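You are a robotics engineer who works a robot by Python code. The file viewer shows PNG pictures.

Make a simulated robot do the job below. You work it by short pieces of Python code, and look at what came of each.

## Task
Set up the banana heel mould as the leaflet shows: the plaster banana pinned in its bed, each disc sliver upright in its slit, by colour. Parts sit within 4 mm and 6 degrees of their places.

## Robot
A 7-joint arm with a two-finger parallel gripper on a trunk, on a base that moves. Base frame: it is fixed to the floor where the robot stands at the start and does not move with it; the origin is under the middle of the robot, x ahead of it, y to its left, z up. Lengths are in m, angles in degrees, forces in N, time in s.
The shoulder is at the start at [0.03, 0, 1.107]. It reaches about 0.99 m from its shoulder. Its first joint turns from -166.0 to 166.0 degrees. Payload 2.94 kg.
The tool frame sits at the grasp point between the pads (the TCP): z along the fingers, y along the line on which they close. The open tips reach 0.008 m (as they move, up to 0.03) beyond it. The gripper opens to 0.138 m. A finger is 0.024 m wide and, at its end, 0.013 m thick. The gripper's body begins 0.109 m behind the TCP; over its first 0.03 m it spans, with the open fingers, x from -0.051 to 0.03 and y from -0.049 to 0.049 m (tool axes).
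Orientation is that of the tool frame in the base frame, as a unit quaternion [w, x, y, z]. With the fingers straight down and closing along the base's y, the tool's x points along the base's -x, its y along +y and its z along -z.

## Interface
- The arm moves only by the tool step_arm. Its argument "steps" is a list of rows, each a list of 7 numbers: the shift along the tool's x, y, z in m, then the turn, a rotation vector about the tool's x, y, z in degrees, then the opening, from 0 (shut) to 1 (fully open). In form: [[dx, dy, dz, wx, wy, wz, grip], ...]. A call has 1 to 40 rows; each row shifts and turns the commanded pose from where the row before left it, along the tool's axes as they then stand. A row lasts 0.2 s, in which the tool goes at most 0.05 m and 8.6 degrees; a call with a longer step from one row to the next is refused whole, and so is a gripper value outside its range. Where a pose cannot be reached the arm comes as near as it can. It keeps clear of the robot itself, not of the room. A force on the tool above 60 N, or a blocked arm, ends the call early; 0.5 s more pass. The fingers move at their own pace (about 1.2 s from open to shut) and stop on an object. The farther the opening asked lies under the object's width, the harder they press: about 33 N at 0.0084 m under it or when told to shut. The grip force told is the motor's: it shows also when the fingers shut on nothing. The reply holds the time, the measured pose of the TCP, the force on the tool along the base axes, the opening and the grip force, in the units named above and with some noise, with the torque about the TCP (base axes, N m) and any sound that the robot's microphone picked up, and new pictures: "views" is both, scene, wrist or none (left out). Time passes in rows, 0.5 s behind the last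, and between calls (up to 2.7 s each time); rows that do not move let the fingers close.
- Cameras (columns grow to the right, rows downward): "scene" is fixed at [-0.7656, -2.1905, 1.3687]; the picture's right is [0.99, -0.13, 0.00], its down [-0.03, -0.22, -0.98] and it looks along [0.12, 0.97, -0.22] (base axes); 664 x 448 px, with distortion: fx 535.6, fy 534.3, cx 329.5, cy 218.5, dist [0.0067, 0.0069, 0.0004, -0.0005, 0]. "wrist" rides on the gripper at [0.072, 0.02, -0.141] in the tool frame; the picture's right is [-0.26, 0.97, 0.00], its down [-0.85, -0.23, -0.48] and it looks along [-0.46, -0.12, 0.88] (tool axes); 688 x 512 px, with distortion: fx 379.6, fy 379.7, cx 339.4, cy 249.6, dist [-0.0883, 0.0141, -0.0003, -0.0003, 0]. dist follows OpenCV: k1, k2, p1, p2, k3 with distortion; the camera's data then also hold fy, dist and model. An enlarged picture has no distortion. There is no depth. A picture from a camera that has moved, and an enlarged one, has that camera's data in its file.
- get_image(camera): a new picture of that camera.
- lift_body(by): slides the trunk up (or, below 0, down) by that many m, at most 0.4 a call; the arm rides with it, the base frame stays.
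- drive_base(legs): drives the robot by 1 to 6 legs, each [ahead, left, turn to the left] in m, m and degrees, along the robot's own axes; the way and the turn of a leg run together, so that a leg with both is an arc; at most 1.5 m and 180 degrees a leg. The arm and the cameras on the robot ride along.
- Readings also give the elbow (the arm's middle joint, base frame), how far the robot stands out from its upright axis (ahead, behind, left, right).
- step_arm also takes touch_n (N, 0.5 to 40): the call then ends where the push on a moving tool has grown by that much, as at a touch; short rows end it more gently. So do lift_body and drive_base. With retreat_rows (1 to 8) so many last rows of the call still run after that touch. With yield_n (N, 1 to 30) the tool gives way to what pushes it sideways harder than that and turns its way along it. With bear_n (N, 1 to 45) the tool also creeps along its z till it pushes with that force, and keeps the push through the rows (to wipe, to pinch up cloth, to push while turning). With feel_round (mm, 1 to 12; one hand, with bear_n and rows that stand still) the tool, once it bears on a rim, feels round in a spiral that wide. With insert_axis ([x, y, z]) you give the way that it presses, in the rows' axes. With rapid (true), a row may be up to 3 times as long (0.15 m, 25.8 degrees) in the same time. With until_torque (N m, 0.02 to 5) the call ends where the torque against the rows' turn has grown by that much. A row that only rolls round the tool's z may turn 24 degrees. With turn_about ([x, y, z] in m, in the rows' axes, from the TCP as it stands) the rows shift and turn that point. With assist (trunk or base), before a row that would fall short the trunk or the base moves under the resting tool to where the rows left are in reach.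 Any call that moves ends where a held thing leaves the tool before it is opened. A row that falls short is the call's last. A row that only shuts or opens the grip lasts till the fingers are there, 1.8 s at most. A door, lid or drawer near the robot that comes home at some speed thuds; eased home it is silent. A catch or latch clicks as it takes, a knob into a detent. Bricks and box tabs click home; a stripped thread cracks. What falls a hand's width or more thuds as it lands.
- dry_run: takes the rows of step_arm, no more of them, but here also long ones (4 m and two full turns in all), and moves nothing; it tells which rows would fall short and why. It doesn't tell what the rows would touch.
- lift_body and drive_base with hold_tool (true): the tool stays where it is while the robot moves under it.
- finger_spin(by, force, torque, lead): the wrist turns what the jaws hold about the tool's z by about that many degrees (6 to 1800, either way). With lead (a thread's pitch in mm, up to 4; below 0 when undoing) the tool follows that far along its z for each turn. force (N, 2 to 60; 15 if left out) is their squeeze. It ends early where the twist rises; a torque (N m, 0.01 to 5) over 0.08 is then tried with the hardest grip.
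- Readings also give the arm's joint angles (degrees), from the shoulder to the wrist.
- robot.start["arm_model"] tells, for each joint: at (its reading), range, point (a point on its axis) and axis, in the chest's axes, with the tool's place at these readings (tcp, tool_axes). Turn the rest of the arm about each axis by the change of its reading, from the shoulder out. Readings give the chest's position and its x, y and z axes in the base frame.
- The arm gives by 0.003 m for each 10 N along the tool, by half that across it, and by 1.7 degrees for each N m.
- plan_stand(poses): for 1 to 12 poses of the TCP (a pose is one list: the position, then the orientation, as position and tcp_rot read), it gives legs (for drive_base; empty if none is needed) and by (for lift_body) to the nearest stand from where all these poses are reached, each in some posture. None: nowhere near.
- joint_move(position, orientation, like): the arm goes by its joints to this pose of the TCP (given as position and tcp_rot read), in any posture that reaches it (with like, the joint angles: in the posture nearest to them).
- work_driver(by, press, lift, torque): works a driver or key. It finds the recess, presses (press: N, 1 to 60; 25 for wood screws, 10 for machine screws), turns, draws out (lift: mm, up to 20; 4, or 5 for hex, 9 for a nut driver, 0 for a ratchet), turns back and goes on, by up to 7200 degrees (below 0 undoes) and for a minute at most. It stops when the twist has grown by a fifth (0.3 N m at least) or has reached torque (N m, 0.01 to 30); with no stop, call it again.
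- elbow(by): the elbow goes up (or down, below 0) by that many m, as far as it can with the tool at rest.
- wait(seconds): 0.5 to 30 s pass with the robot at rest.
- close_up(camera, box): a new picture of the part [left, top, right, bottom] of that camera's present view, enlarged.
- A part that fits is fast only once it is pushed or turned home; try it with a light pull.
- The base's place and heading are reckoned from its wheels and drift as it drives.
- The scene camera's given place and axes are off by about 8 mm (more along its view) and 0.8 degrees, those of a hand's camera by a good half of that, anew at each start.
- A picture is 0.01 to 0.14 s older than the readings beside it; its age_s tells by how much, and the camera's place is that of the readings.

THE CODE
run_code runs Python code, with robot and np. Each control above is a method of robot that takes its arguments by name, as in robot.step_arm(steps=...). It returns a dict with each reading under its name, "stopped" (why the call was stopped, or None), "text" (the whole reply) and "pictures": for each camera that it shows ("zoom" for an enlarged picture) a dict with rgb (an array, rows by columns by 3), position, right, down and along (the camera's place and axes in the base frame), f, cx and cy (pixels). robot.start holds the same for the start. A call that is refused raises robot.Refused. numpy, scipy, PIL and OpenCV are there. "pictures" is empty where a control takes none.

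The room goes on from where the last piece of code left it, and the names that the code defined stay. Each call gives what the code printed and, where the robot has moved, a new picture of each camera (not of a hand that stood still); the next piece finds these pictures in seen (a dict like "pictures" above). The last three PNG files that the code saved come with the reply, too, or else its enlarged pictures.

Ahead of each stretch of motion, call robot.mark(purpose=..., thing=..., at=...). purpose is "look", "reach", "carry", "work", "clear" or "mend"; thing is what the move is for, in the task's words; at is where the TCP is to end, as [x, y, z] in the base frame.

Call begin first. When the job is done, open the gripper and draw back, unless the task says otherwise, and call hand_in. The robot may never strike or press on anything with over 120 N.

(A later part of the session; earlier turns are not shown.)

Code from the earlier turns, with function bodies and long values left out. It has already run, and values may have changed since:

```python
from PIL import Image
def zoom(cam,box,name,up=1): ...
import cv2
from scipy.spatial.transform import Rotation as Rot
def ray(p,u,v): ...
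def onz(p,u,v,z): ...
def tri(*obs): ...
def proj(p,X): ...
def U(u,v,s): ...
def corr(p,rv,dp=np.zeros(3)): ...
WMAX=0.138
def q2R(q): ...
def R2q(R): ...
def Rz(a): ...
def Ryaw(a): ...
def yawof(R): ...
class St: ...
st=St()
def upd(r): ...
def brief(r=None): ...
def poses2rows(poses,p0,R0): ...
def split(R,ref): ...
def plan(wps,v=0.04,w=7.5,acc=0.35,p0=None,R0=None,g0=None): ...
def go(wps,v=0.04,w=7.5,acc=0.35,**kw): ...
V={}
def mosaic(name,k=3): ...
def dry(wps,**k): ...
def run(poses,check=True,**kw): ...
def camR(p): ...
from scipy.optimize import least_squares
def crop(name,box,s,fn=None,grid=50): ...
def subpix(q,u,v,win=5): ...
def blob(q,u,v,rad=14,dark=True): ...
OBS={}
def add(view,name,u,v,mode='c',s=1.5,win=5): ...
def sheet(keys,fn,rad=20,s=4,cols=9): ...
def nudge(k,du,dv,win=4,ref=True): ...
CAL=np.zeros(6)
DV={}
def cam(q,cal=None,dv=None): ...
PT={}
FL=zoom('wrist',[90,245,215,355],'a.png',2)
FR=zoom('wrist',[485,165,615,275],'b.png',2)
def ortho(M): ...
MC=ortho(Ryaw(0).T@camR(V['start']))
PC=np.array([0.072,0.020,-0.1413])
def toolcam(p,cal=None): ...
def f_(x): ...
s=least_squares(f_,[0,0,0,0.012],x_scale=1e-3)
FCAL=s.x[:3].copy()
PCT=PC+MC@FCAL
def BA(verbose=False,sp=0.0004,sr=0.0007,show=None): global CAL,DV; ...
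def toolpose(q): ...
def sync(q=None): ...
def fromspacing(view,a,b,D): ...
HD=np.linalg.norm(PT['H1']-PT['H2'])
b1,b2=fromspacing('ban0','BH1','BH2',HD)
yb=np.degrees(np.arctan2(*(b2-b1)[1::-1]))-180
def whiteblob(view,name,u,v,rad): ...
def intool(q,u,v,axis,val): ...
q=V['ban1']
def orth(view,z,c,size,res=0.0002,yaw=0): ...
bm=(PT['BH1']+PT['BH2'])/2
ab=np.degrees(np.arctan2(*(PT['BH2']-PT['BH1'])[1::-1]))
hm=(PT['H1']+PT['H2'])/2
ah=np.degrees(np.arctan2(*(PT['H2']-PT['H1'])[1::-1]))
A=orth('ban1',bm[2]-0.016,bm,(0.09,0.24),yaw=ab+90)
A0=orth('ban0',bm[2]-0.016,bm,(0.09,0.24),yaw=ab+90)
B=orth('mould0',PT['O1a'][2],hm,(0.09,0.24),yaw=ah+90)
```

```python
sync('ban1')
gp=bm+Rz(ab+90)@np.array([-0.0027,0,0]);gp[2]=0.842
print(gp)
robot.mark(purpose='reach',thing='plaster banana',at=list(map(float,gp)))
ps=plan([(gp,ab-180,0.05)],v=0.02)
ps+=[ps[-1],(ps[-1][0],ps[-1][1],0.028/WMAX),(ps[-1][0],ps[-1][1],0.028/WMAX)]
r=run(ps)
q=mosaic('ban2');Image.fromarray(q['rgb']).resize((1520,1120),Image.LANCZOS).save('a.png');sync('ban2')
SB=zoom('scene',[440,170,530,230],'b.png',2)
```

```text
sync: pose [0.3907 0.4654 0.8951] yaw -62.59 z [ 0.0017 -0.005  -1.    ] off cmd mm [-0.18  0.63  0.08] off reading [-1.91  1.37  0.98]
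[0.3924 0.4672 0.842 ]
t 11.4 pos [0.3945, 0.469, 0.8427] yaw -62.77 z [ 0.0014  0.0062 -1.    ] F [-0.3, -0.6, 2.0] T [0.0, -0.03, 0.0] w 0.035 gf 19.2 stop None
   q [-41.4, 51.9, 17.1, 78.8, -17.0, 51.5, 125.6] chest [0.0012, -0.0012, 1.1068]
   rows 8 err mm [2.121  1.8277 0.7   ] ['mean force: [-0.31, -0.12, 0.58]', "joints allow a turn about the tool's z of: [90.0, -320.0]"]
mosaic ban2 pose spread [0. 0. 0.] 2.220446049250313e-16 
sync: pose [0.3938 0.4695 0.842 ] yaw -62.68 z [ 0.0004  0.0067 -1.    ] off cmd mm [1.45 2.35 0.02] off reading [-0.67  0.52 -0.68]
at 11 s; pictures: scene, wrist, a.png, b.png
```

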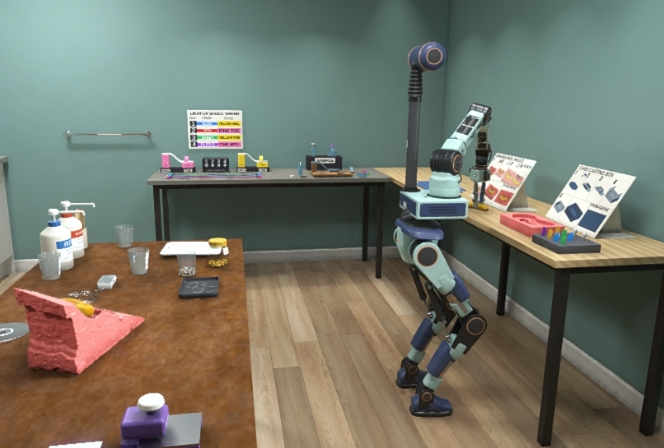

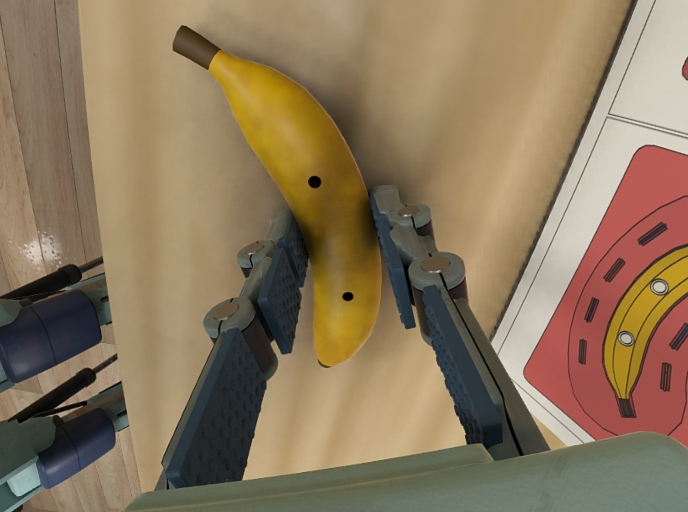

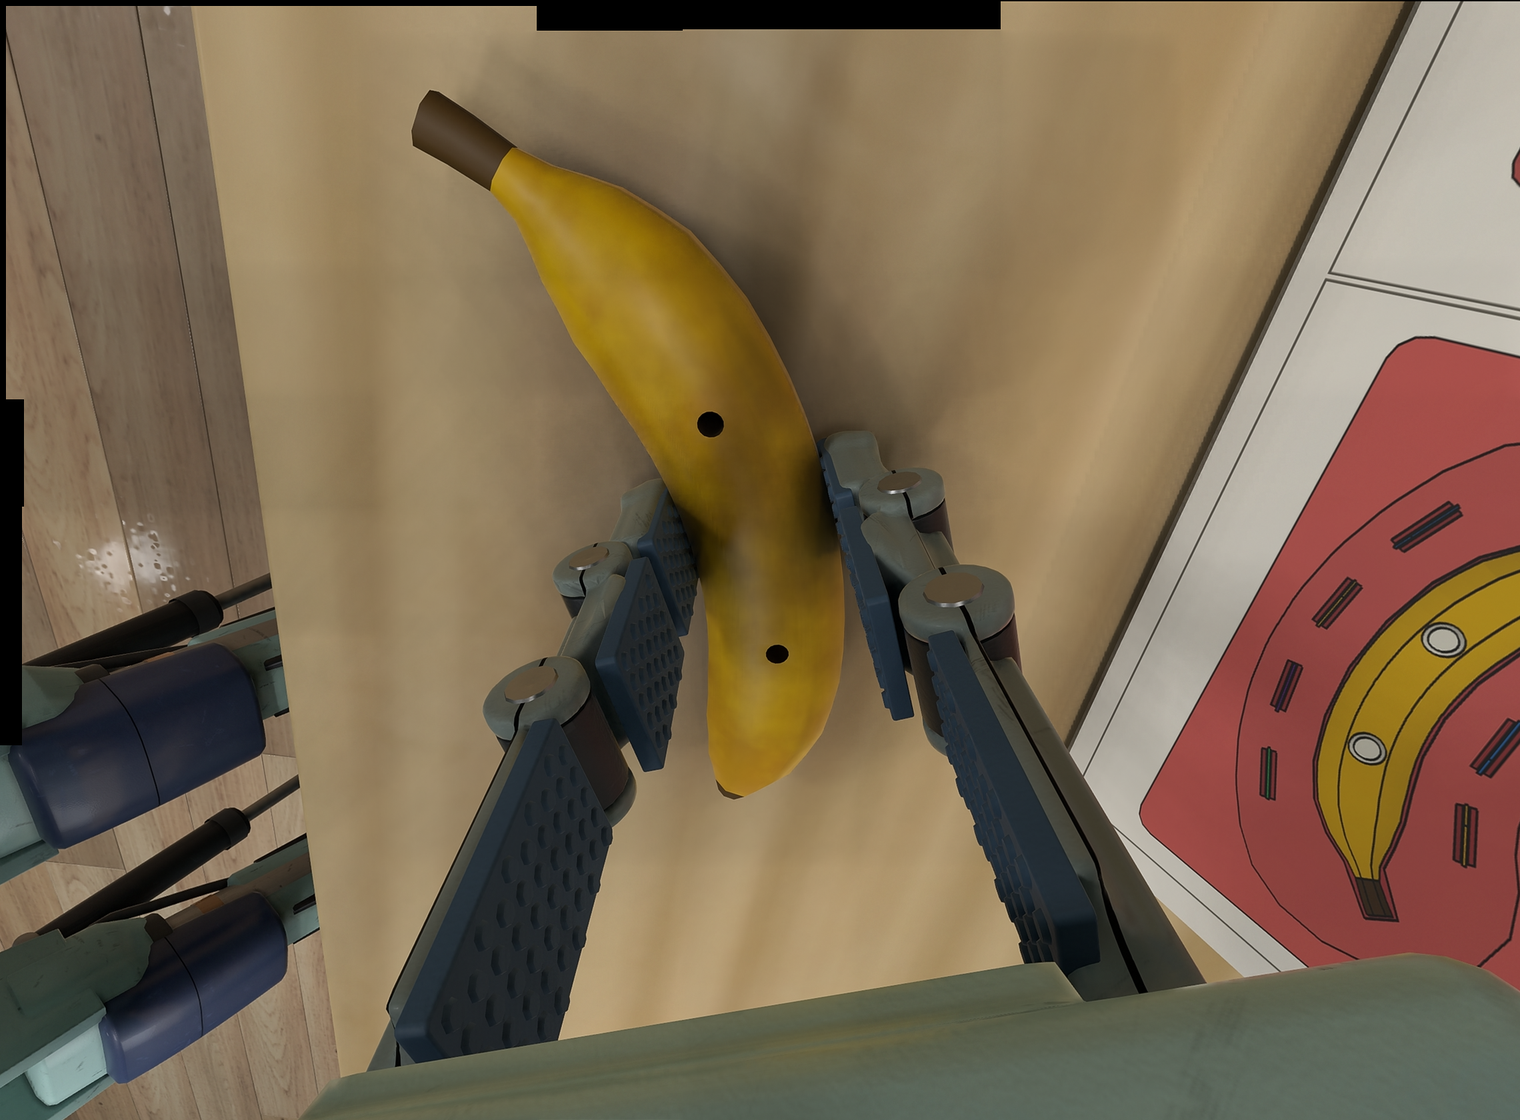

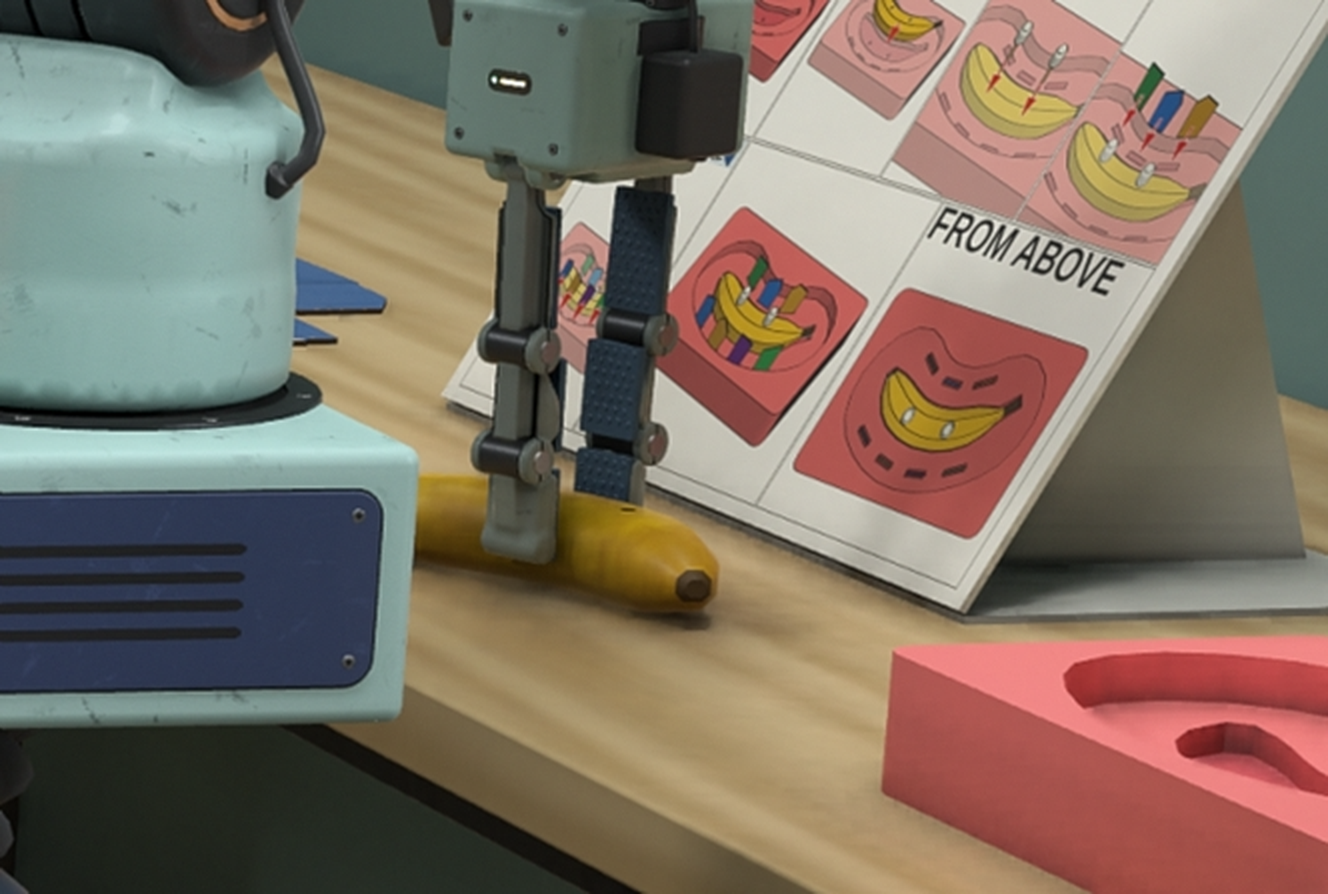

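```python
def T(p,R):
    M=np.eye(4);M[:3,:3]=R;M[:3,3]=p;return M
Ti=T(robot.start['position'],Ryaw(0))
def cmp(n):
    p,R=toolpose(V[n]);print(n,'meas-cmd mm',((p-Ti[:3,3])*1000).round(2),'rot deg',np.degrees(Rot.from_matrix(R@Ti[:3,:3].T).as_rotvec()).round(3))
cmp('start')
Ti=Ti@np.linalg.inv(T(robot.start['position'],q2R(robot.start['tcp_rot'])))@T([0.44,-0.01,1.0],Ryaw(0));cmp('mould0')
Ti=Ti@np.linalg.inv(T([0.44,-0.01,1.0],Ryaw(0)))@T([0.35,0.47,1.01],Ryaw(-10));cmp('ban0')
Ti=Ti@np.linalg.inv(T([0.3475,0.4694,1.0118],toolpose(V['ban0'])[1]))@T([0.3911,0.4658,0.895],Ryaw(-62.47));cmp('ban1')
Ti=Ti@np.linalg.inv(T(*toolpose('ban1')))@T(gp,Ryaw(ab-180));cmp('ban2')
whiteblob('ban2','Lp1',1443,640,40);whiteblob('ban2','Lp2',1367,748,40)
add('ban2','GH1',777,654,'b',win=28);add('ban2','GH2',710,424,'b',win=30)
BA(show=['BH1','BH2','H1','H2'])
HD=np.linalg.norm(PT['BH1']-PT['BH2'])
g1,g2=fromspacing('ban2','GH1','GH2',HD);print(g1,g2)
p,R=toolpose('ban2');G1,G2=R.T@(g1-p),R.T@(g2-p);GU=R.T@[0,0,1];print(G1,G2,GU)
print('tip',intool(V['ban2'],*U(819,441,1/1.5),0,0.0119))
```

```text
start meas-cmd mm [-0.97 -0.24  0.9 ] rot deg [0. 0. 0.]
mould0 meas-cmd mm [-3.3  -1.29  2.48] rot deg [-0.221 -0.126  0.075]
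ban0 meas-cmd mm [-2.92 -0.46  2.13] rot deg [-0.096  0.003  0.216]
ban1 meas-cmd mm [-2.78 -1.16  2.11] rot deg [-0.386 -0.091  0.093]
ban2 meas-cmd mm [-1.18  0.93  2.2 ] rot deg [ 0.002 -0.117 -0.028]
CAL mm (tool) [ 1.2524 -0.1642  3.402 ] deg [-0.0909  0.1669 -0.2325] sd [0.6036 0.8078 0.9488] [0.1248 0.0746 0.0607]
start n 14 rms 0.33 worst O1a 0.9 dv [-0.27 -0.05  0.2 ] [-0.003  0.004  0.017]
mould0 n 16 rms 0.20 worst O1a 0.5 dv [ 0.33  0.27 -0.46] [ 0.032 -0.004 -0.004]
ban0 n 10 rms 0.18 worst O2c 0.3 dv [-0.1  -0.27  0.22] [-0.035  0.003 -0.012]
ban1 n 4 rms 0.14 worst Lp2 0.3 dv [0.21 0.41 0.01] [ 0.014 -0.007  0.013]
ban2 n 2 rms 0.11 worst Lp2 0.1 dv [-0.17 -0.36  0.03] [-0.009  0.003 -0.012]
BH1 [0.4038 0.4402 0.8318] [0.6294 0.6499 1.5742]
BH2 [0.377  0.4919 0.8315] [0.6049 0.5972 1.5992]
H1 [0.436  0.0417 0.8193] [0.6678 0.7747 1.273 ]
H2 [ 0.4384 -0.0165  0.8199] [0.6967 0.771  1.3487]
[0.4047 0.4407 0.8315] [0.3788 0.4929 0.8315]
[-0.0302 -0.0034  0.0104] [ 0.0281 -0.0024  0.0108] [ 0.0057  0.0033 -1.    ]
tip [0.0119 0.0179 0.03  ]
at 11 s; pictures: none, as the robot has not moved
```

```python
sync('ban2')
def frame(xv,zv):
    z=np.array(zv,float);z/=np.linalg.norm(z);x=np.array(xv,float);x=x-z*(x@z);x/=np.linalg.norm(x);return np.stack([x,np.cross(z,x),z],1)
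def bantarget(ztop):
    R=frame(PT['H2']-PT['H1'],[0,0,1])@frame(G2-G1,GU).T
    c=(PT['H1']+PT['H2'])/2;c[2]=ztop
    return c-R@((G1+G2)/2),R
P,R=bantarget(0.868);Y=split(R,90);print(P,Y)
robot.mark(purpose='carry',thing='plaster banana',at=list(map(float,bantarget(0.8515)[0])))
p0=st.cp
ps=plan([(p0+[0,-0.005,0.06],-58,None),([0.41,0.27,0.96],10,None),([P[0],P[1]+0.012,0.925],(Y[0]-4,Y[1]),None),(P,Y,None)],w=8.2)
ps+=[ps[-1]]*2
r=run(ps)
q=mosaic('m1');Image.fromarray(q['rgb']).resize((1520,1120),Image.LANCZOS).save('a.png')
p,R_=toolpose('m1');print(p-P,np.degrees(Rot.from_matrix(R_@R.T).as_rotvec()))
SB=zoom('scene',[490,185,580,245],'b.png',2)
```

```text
sync: pose [0.3938 0.469  0.8421] yaw -62.69 z [ 0.0003  0.0066 -1.    ] off cmd mm [-0.01 -0.56  0.06] off reading [-0.69 -0.05 -0.62]
[0.4344 0.0115 0.8786] (np.float64(93.21456770875716), array([-0.0059,  0.003 ,  0.    ]))
t 16.5 pos [0.4353, 0.0104, 0.8785] yaw 93.08 z [-0.0097 -0.0073 -0.9999] F [0.3, -0.4, -2.0] T [-0.02, -0.01, 0.0] w 0.035 gf 20.0 stop None
   q [39.2, 34.3, 49.3, 120.8, -39.5, 43.0, -57.2] chest [0.0013, -0.001, 1.1068]
   rows 25 err mm [ 0.893  -1.0976 -0.1221] ['mean force: [0.39, 0.16, -1.81]', "joints allow a turn about the tool's z of: [320.0, -140.0]"]
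mosaic m1 pose spread [0. 0. 0.] 2.220446049250313e-16 
[ 0.0006 -0.0012  0.0012] [-0.0868  0.1097  0.016 ]
at 17 s; pictures: scene, wrist, a.png, b.png
```

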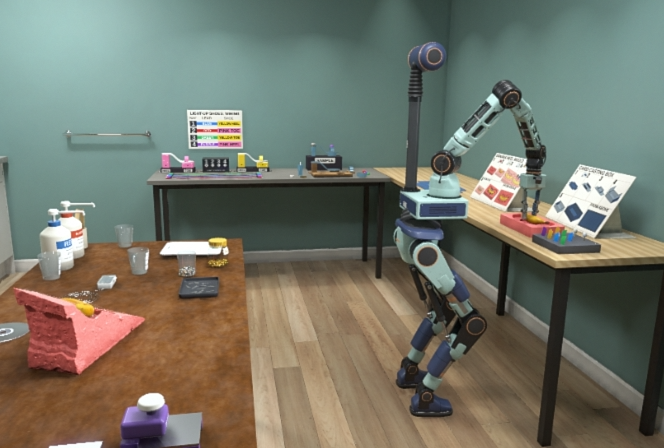

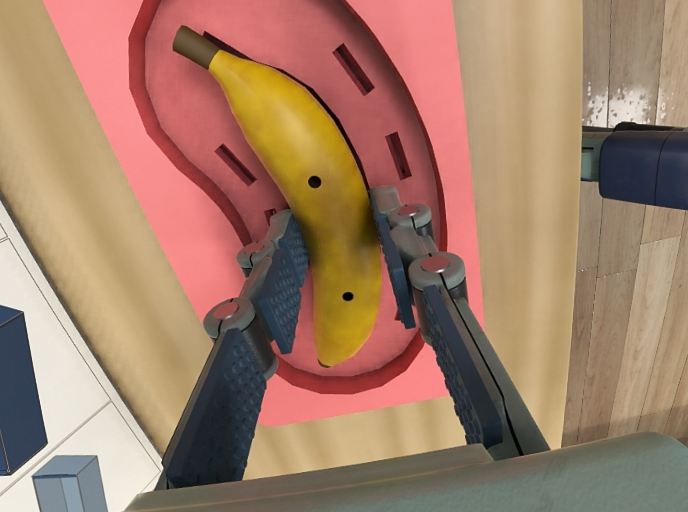

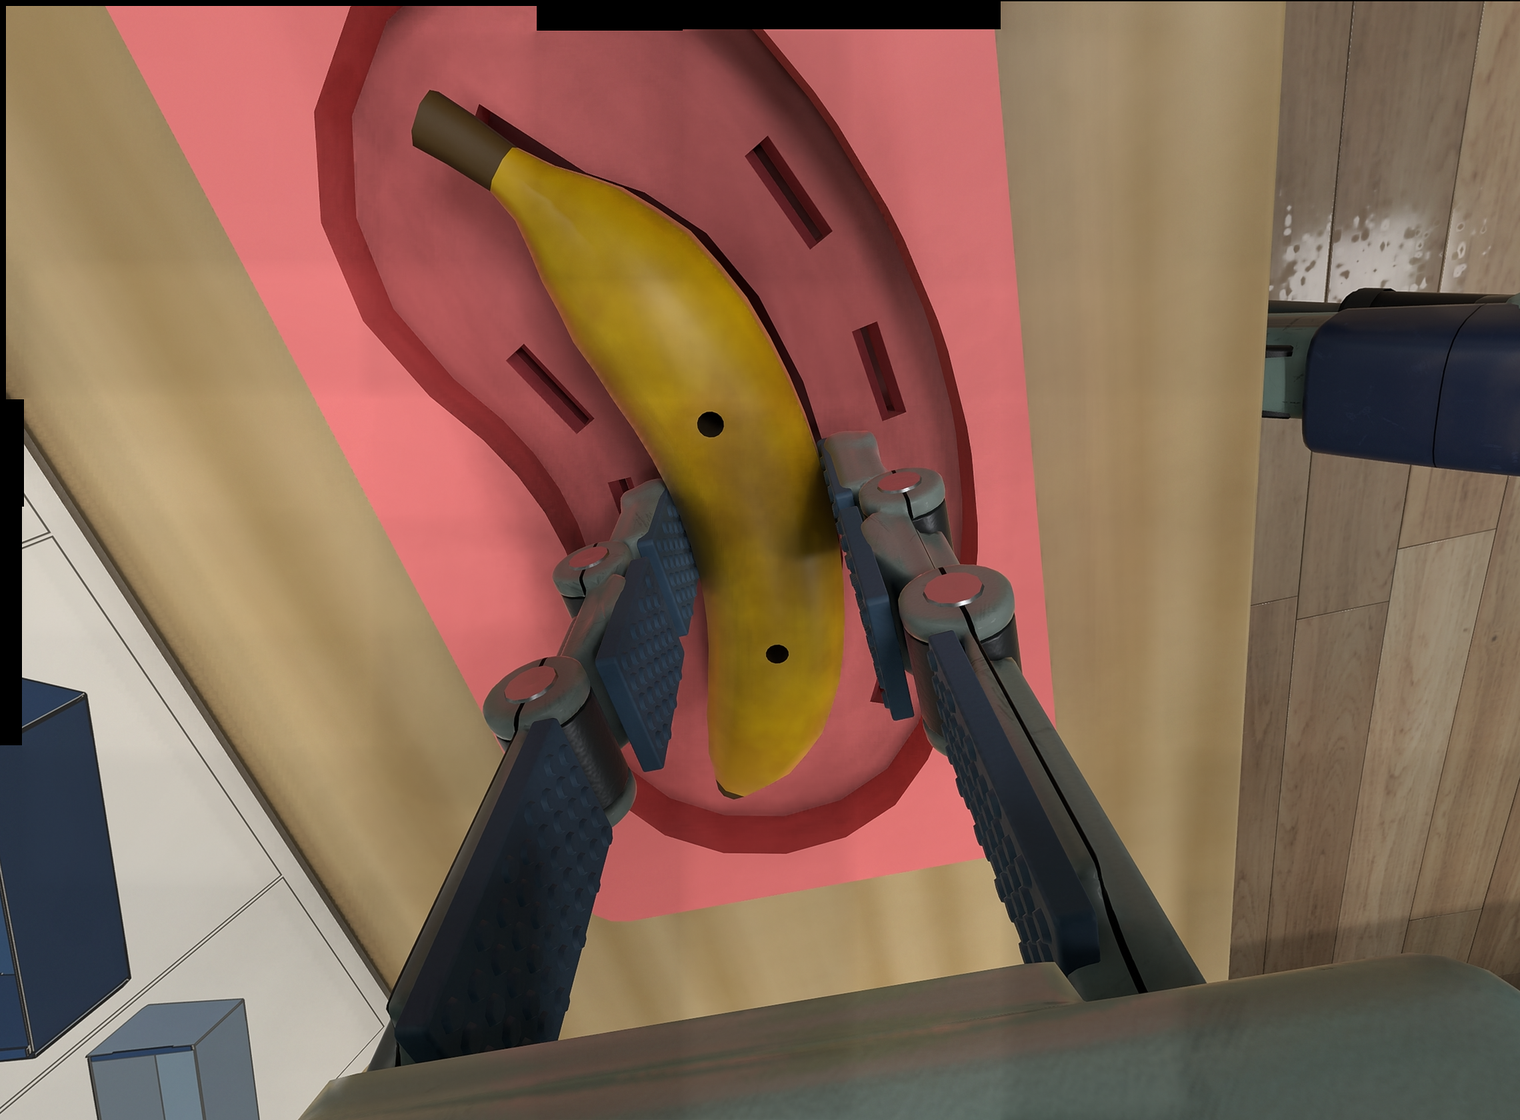

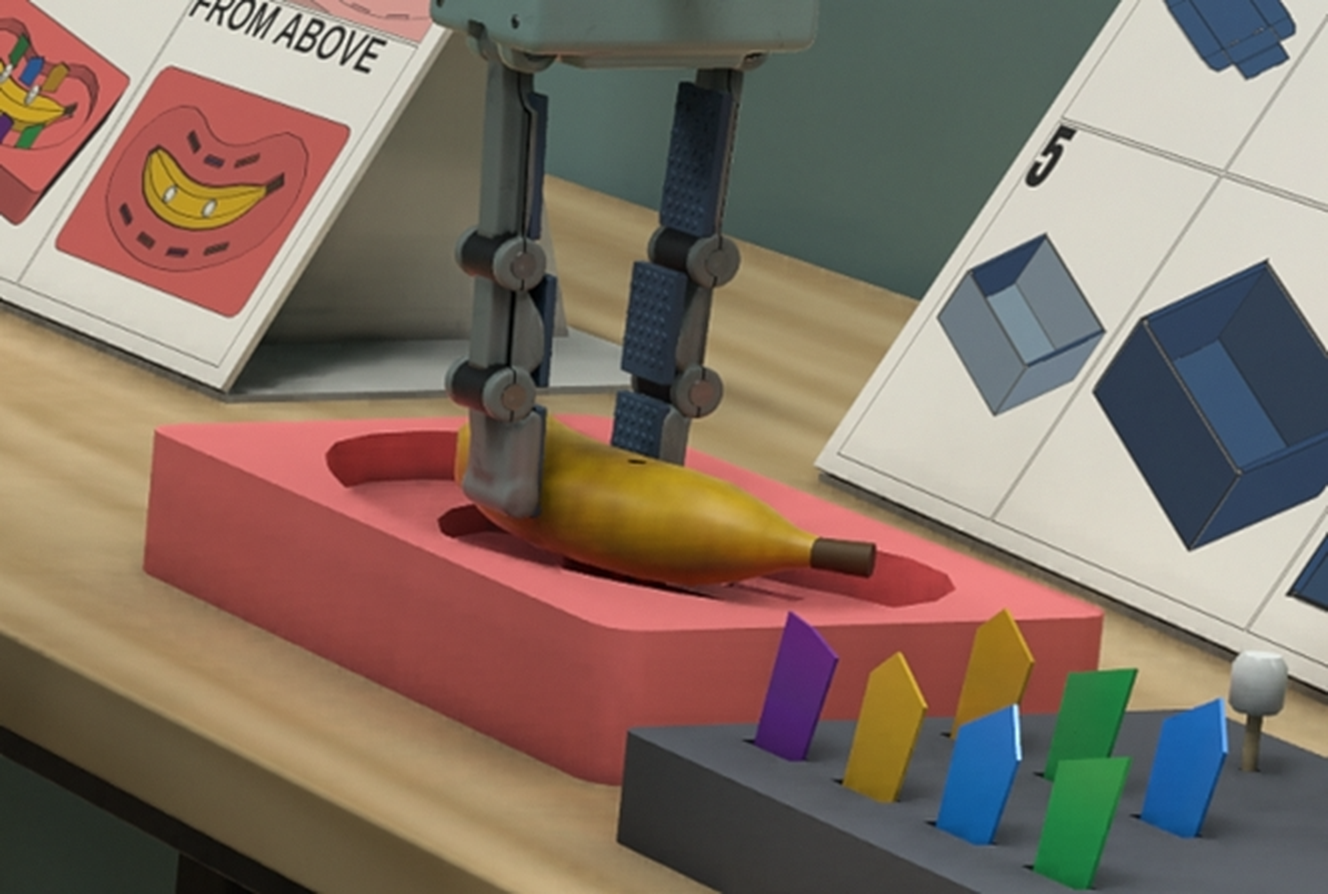

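```python
def auto(view,pts,cands=None,mode='c',win=6):
    """match hand-picked 2x coordinates to known points"""
    kn=dict(PT)
    for k in OBS:
        if k[0]=='mould0' and k[1] not in kn: kn[k[1]]=onz(cam('mould0'),*OBS[k],PT['O1a'][2])
    names=list(kn);uv=proj(cam(view),np.array([kn[n] for n in names]))/1.5
    for u,v in pts:
        d=np.linalg.norm(uv-[u,v],axis=1);i=d.argmin();add(view,names[i],u,v,mode,win=win);print(names[i],'%.1f'%d[i],(OBS[(view,names[i])]/1.5-[u,v]).round(1),end='; ')
    print()
auto('m1',[(768,136),(745,154),(832,231),(810,249),(852,330),(878,322),(906,411),(883,420),(525,344),(506,360),(594,418),(577,433),(480,104),(608,484),(631,477)])
add('m1','GH1m',777,654,'b',win=28);add('m1','GH2m',710,424,'b',win=30)
print(OBS[('m1','GH1m')]-OBS[('ban2','GH1')],OBS[('m1','GH2m')]-OBS[('ban2','GH2')])
BA(show=['BH1','BH2','H1','H2','O4a'])
HD=np.linalg.norm(PT['H1']-PT['H2']);print(HD,np.linalg.norm(PT['BH1']-PT['BH2']))
g1,g2=fromspacing('m1','GH1m','GH2m',HD);print(g1,g2,(g1-PT['H1'])*1000,(g2-PT['H2'])*1000)
```

```text
O4a 12.6 [-0.7 -0.7]; O4d 9.8 [-0.7  1.9]; O4b 10.8 [ 0.3 -0.3]; O4c 10.1 [-0.2  0.3]; O3d 7.7 [-0.4  1.6]; O3a 10.5 [-1.5 -1. ]; O3b 7.9 [0.  0.5]; O3c 7.6 [-0.8  0.9]; I3a 11.0 [-1.4 -0.5]; I3d 9.7 [-0.4  0.3]; I3b 8.7 [0.2 0.3]; I3c 8.6 [-0.6  0.7]; stemA 13.5 [-1.  -0.4]; I2d 10.0 [-0.5 -1.6]; I2a 8.9 [-1.1 -0.3]; 
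[ 0.0278 -0.0389] [-0.0496 -0.0247]
CAL mm (tool) [1.9309 0.2533 3.4044] deg [-0.0486  0.2167 -0.1709] sd [0.4494 0.6603 0.9152] [0.0938 0.0675 0.0536]
start n 14 rms 0.31 worst O1a 0.9 dv [-0.33  0.02  0.1 ] [-0.005  0.01   0.025]
mould0 n 30 rms 0.18 worst O1a 0.5 dv [ 0.45  0.53 -0.37] [ 0.046 -0.008 -0.004]
ban0 n 10 rms 0.16 worst O2c 0.2 dv [ 0.15 -0.27  0.47] [-0.04  -0.019 -0.012]
ban1 n 4 rms 0.14 worst Lp2 0.2 dv [ 0.01  0.39 -0.06] [ 0.014 -0.     0.007]
ban2 n 2 rms 0.12 worst Lp2 0.2 dv [-0.29 -0.36 -0.12] [-0.007  0.01  -0.013]
m1 n 15 rms 0.10 worst stemA 0.2 dv [ 0.01 -0.29 -0.02] [-0.013  0.001 -0.   ]
BH1 [0.4039 0.4409 0.8311] [0.479  0.5112 1.506 ]
BH2 [0.377  0.4928 0.8308] [0.4331 0.404  1.535 ]
H1 [0.4355 0.0429 0.8192] [0.3774 0.4379 1.1624]
H2 [ 0.4378 -0.0154  0.8196] [0.4137 0.4291 1.2177]
O4a [ 0.4161 -0.0674  0.829 ] [0.4081 0.3871 1.1229]
0.05835545222032199 0.058458271274937815
[0.4361 0.0396 0.8688] [ 0.4384 -0.0187  0.8688] [ 0.6372 -3.3458 49.6845] [ 0.6677 -3.3464 49.2228]
at 17 s; pictures: none, as the robot has not moved
```

```python
d=((PT['H1']+PT['H2'])-(g1+g2))/2;d[2]=0
P0=st.cp.copy();Y=split(st.cR,90)
robot.mark(purpose='carry',thing='plaster banana',at=list(map(float,P0+d+[0,0,-0.018])))
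ps=[(P0+d*a+[0,0,-z],st.cR,st.g) for a,z in [(0.5,0.002),(1,0.005),(1,0.008),(1,0.011),(1,0.0135),(1,0.0155),(1,0.017),(1,0.018),(1,0.019),(1,0.020),(1,0.021)]]
r=run(ps,touch_n=3)
q=mosaic('m2');Image.fromarray(q['rgb']).resize((1520,1120),Image.LANCZOS).save('a.png');print(toolpose('m2'))
SB=zoom('scene',[490,185,580,245],'b.png',2)
```

```text
t 18.8 pos [0.436, 0.015, 0.8607] yaw 93.16 z [-0.0069 -0.0073 -0.9999] F [1.0, 0.0, 0.0] T [0.03, -0.02, 0.0] w 0.035 gf 19.6 stop stopped in row 9: the force on the tool changed by as much as was asked; the commanded pose now lies on the row's line, as far along as the tool got
   q [36.6, 36.0, 46.8, 121.3, -41.8, 40.7, -54.7] chest [0.0014, -0.001, 1.1068]
   rows 11 err mm [2.2455 0.1564 3.0779] ["joints allow a turn about the tool's z of: [320.0, -140.0]", "stopped in row 9: the force on the tool changed by as much as was asked; the commanded pose now lies on the row's line, as far along as the tool got"]
mosaic m2 pose spread [0. 0. 0.] 2.220446049250313e-16 
(array([0.4353, 0.015 , 0.8624]), array([[ 0.0547, -0.9985, -0.0052],
       [-0.9985, -0.0547, -0.0064],
       [ 0.0061,  0.0056, -1.    ]]))
at 19 s; pictures: scene, wrist, a.png, b.png
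```

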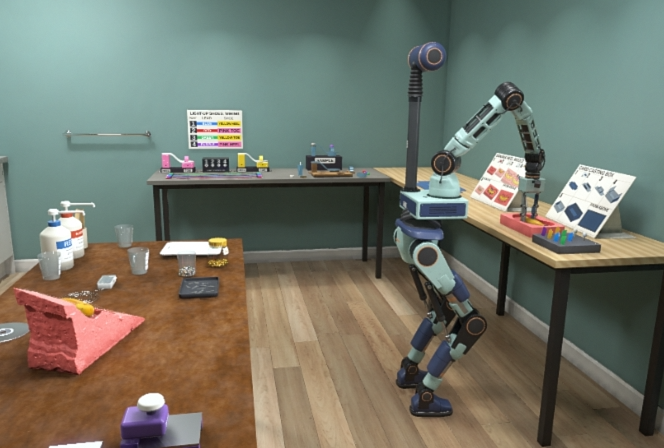

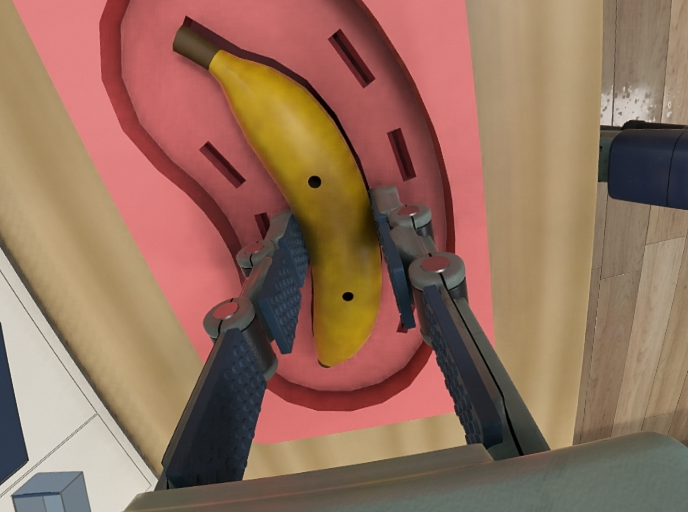

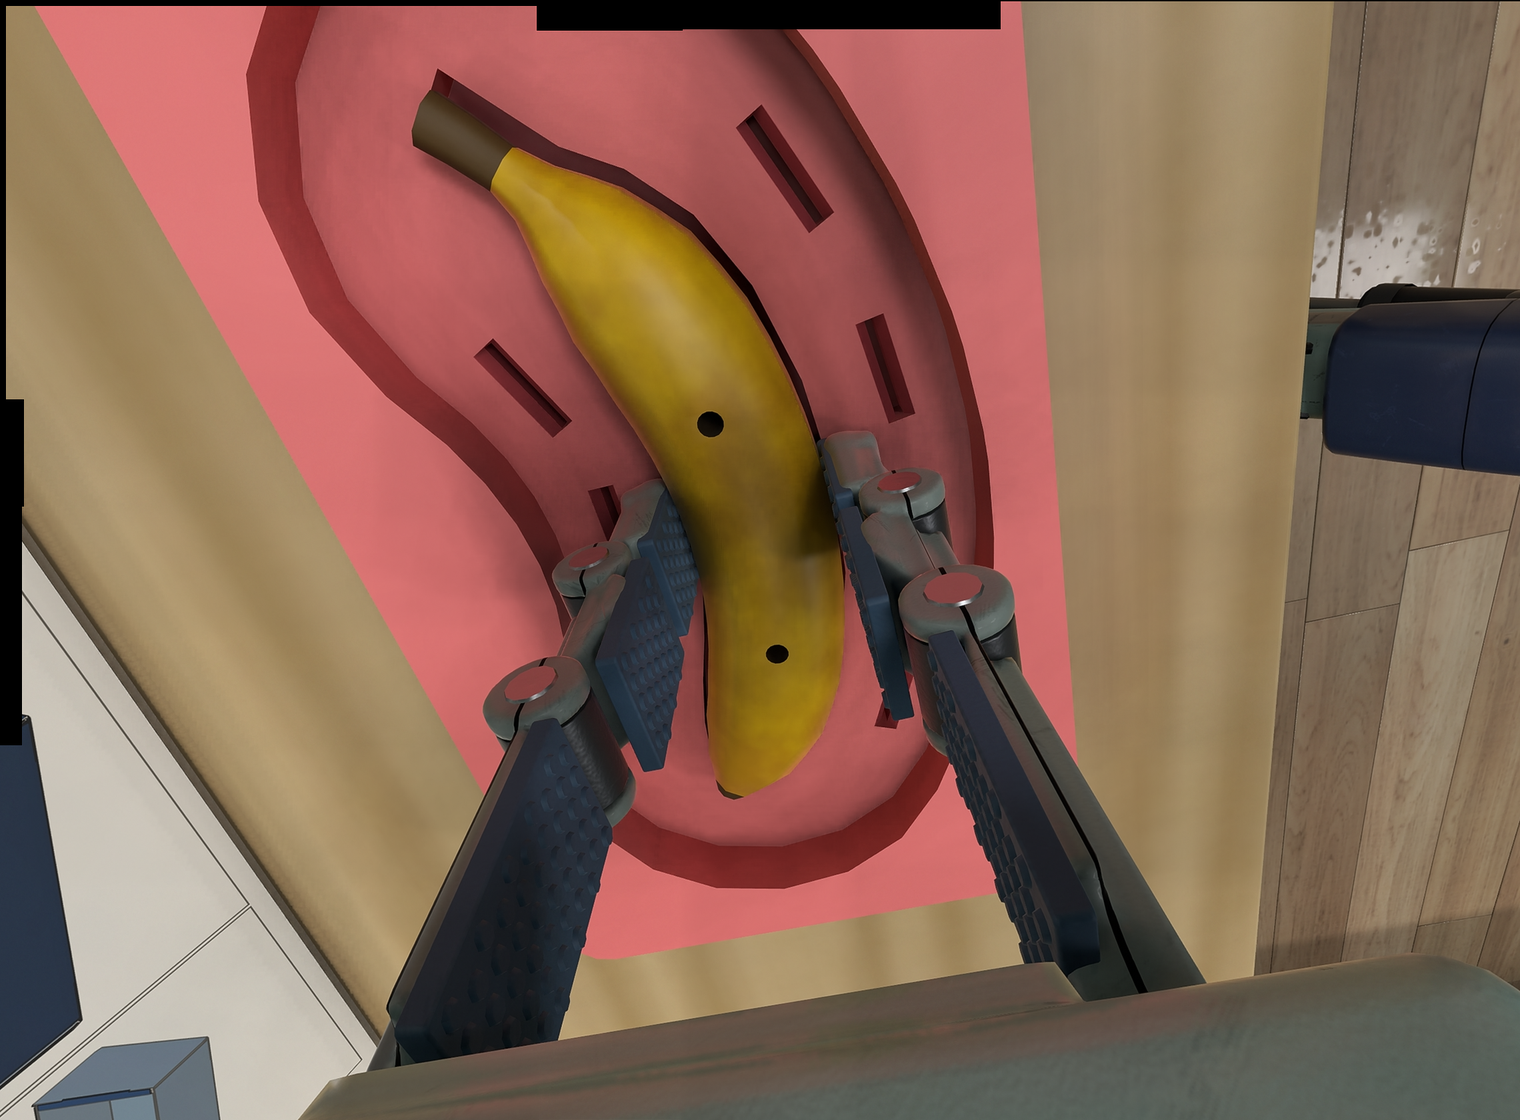

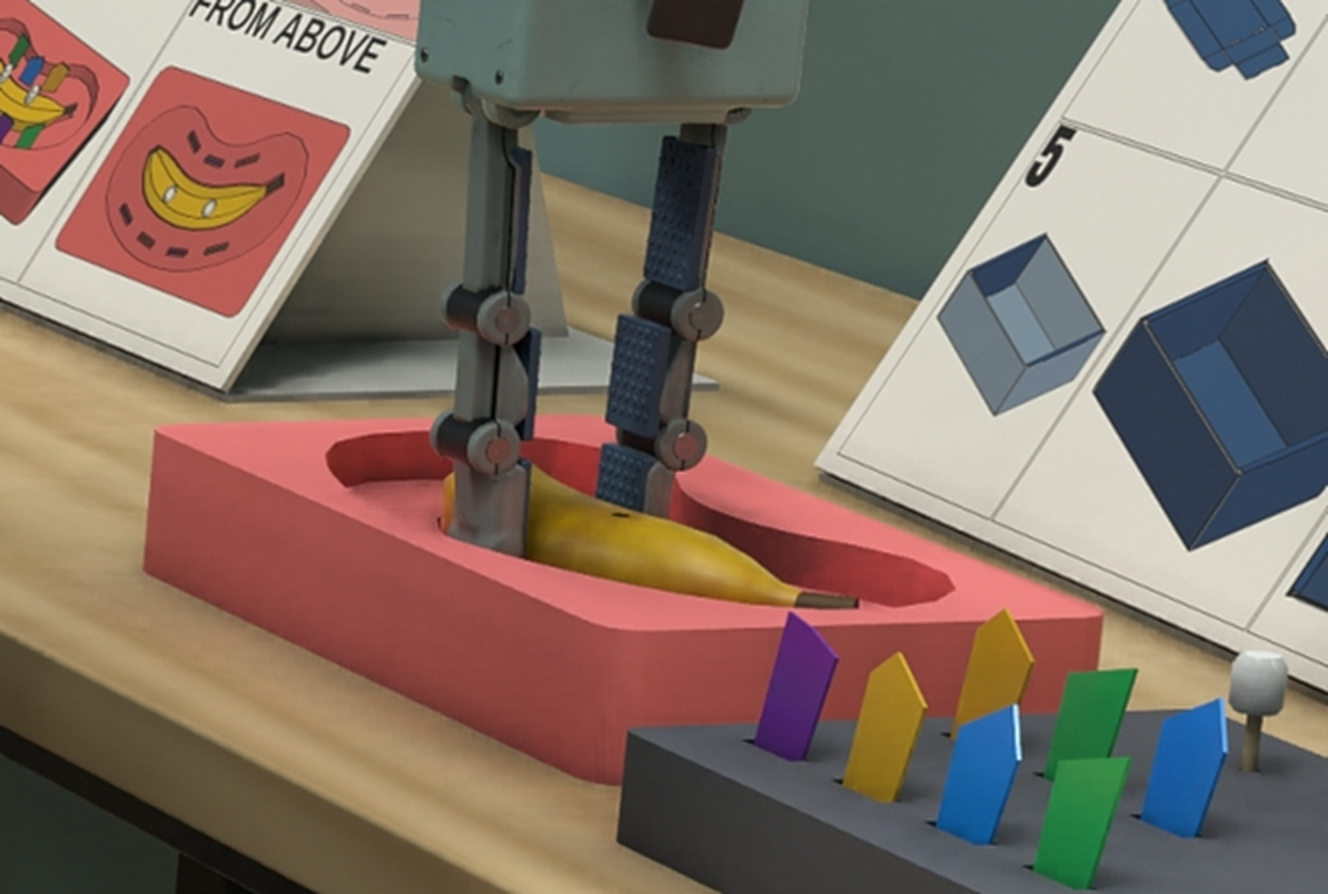

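```python
auto('m2',[(762,104),(736,127),(833,212),(809,233),(856,323),(884,314),(915,412),(891,423),(493,339),(473,357),(572,421),(554,437),(437,68),(588,491),(613,484)])
add('m2','GH1n',777,654,'b',win=28);add('m2','GH2n',710,424,'b',win=30)
BA(show=['H1','H2','O4a'])
g1,g2=fromspacing('m2','GH1n','GH2n',HD);print(g1,g2,(g1-PT['H1'])*1000,(g2-PT['H2'])*1000)
crop('start',(1000,800,1560,1240),2.5,'a.png');crop('mould0',(0,480,560,1120),2,'b.png')
```

```text
O4a 6.3 [-0.9  0.1]; O4d 5.8 [-0.5  0.6]; O4b 7.0 [ 0.8 -0.2]; O4c 6.2 [-0.1 -0.1]; O3d 4.1 [-0.9  1.5]; O3a 6.1 [-1.1 -1. ]; O3b 5.0 [0.  1.1]; O3c 4.0 [-2.2  0.4]; I3a 5.4 [-0.4 -1. ]; I3d 5.0 [ 0.1 -0.3]; I3b 5.0 [-0.2 -0.5]; I3c 3.5 [-1.4  0.5]; stemA 6.1 [0.3 0.1]; I2d 4.5 [-0.6 -0.4]; I2a 3.7 [-0.8  0.4]; 
CAL mm (tool) [1.9339 0.5235 3.4065] deg [-0.0579  0.2258 -0.1613] sd [0.4304 0.6399 0.9107] [0.0885 0.0667 0.0529]
start n 14 rms 0.31 worst O1a 0.9 dv [-0.32  0.02  0.07] [-0.005  0.012  0.022]
mould0 n 30 rms 0.19 worst stemA 0.6 dv [ 0.52  0.54 -0.35] [ 0.046 -0.012 -0.009]
ban0 n 10 rms 0.16 worst BH1 0.2 dv [ 0.23 -0.35  0.44] [-0.041 -0.022 -0.012]
ban1 n 4 rms 0.16 worst Lp2 0.2 dv [-0.05  0.46 -0.06] [0.017 0.001 0.005]
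ban2 n 2 rms 0.13 worst Lp2 0.2 dv [-0.29 -0.33 -0.13] [-0.006  0.01  -0.013]
m1 n 15 rms 0.14 worst I2a 0.2 dv [ 0.42 -0.02 -0.02] [-0.001 -0.011 -0.016]
m2 n 15 rms 0.15 worst O3b 0.2 dv [-0.5  -0.33  0.06] [-0.013  0.011  0.024]
H1 [0.4356 0.0433 0.8192] [0.3407 0.4009 1.1379]
H2 [ 0.4379 -0.015   0.8196] [0.3798 0.3929 1.1873]
O4a [ 0.4162 -0.067   0.829 ] [0.3657 0.3423 1.0995]
[0.4359 0.0449 0.8517] [ 0.4382 -0.0134  0.8517] [ 0.3197  1.6302 32.4696] [ 0.2599  1.6262 32.0247]
at 19 s; pictures: a.png, b.png
```

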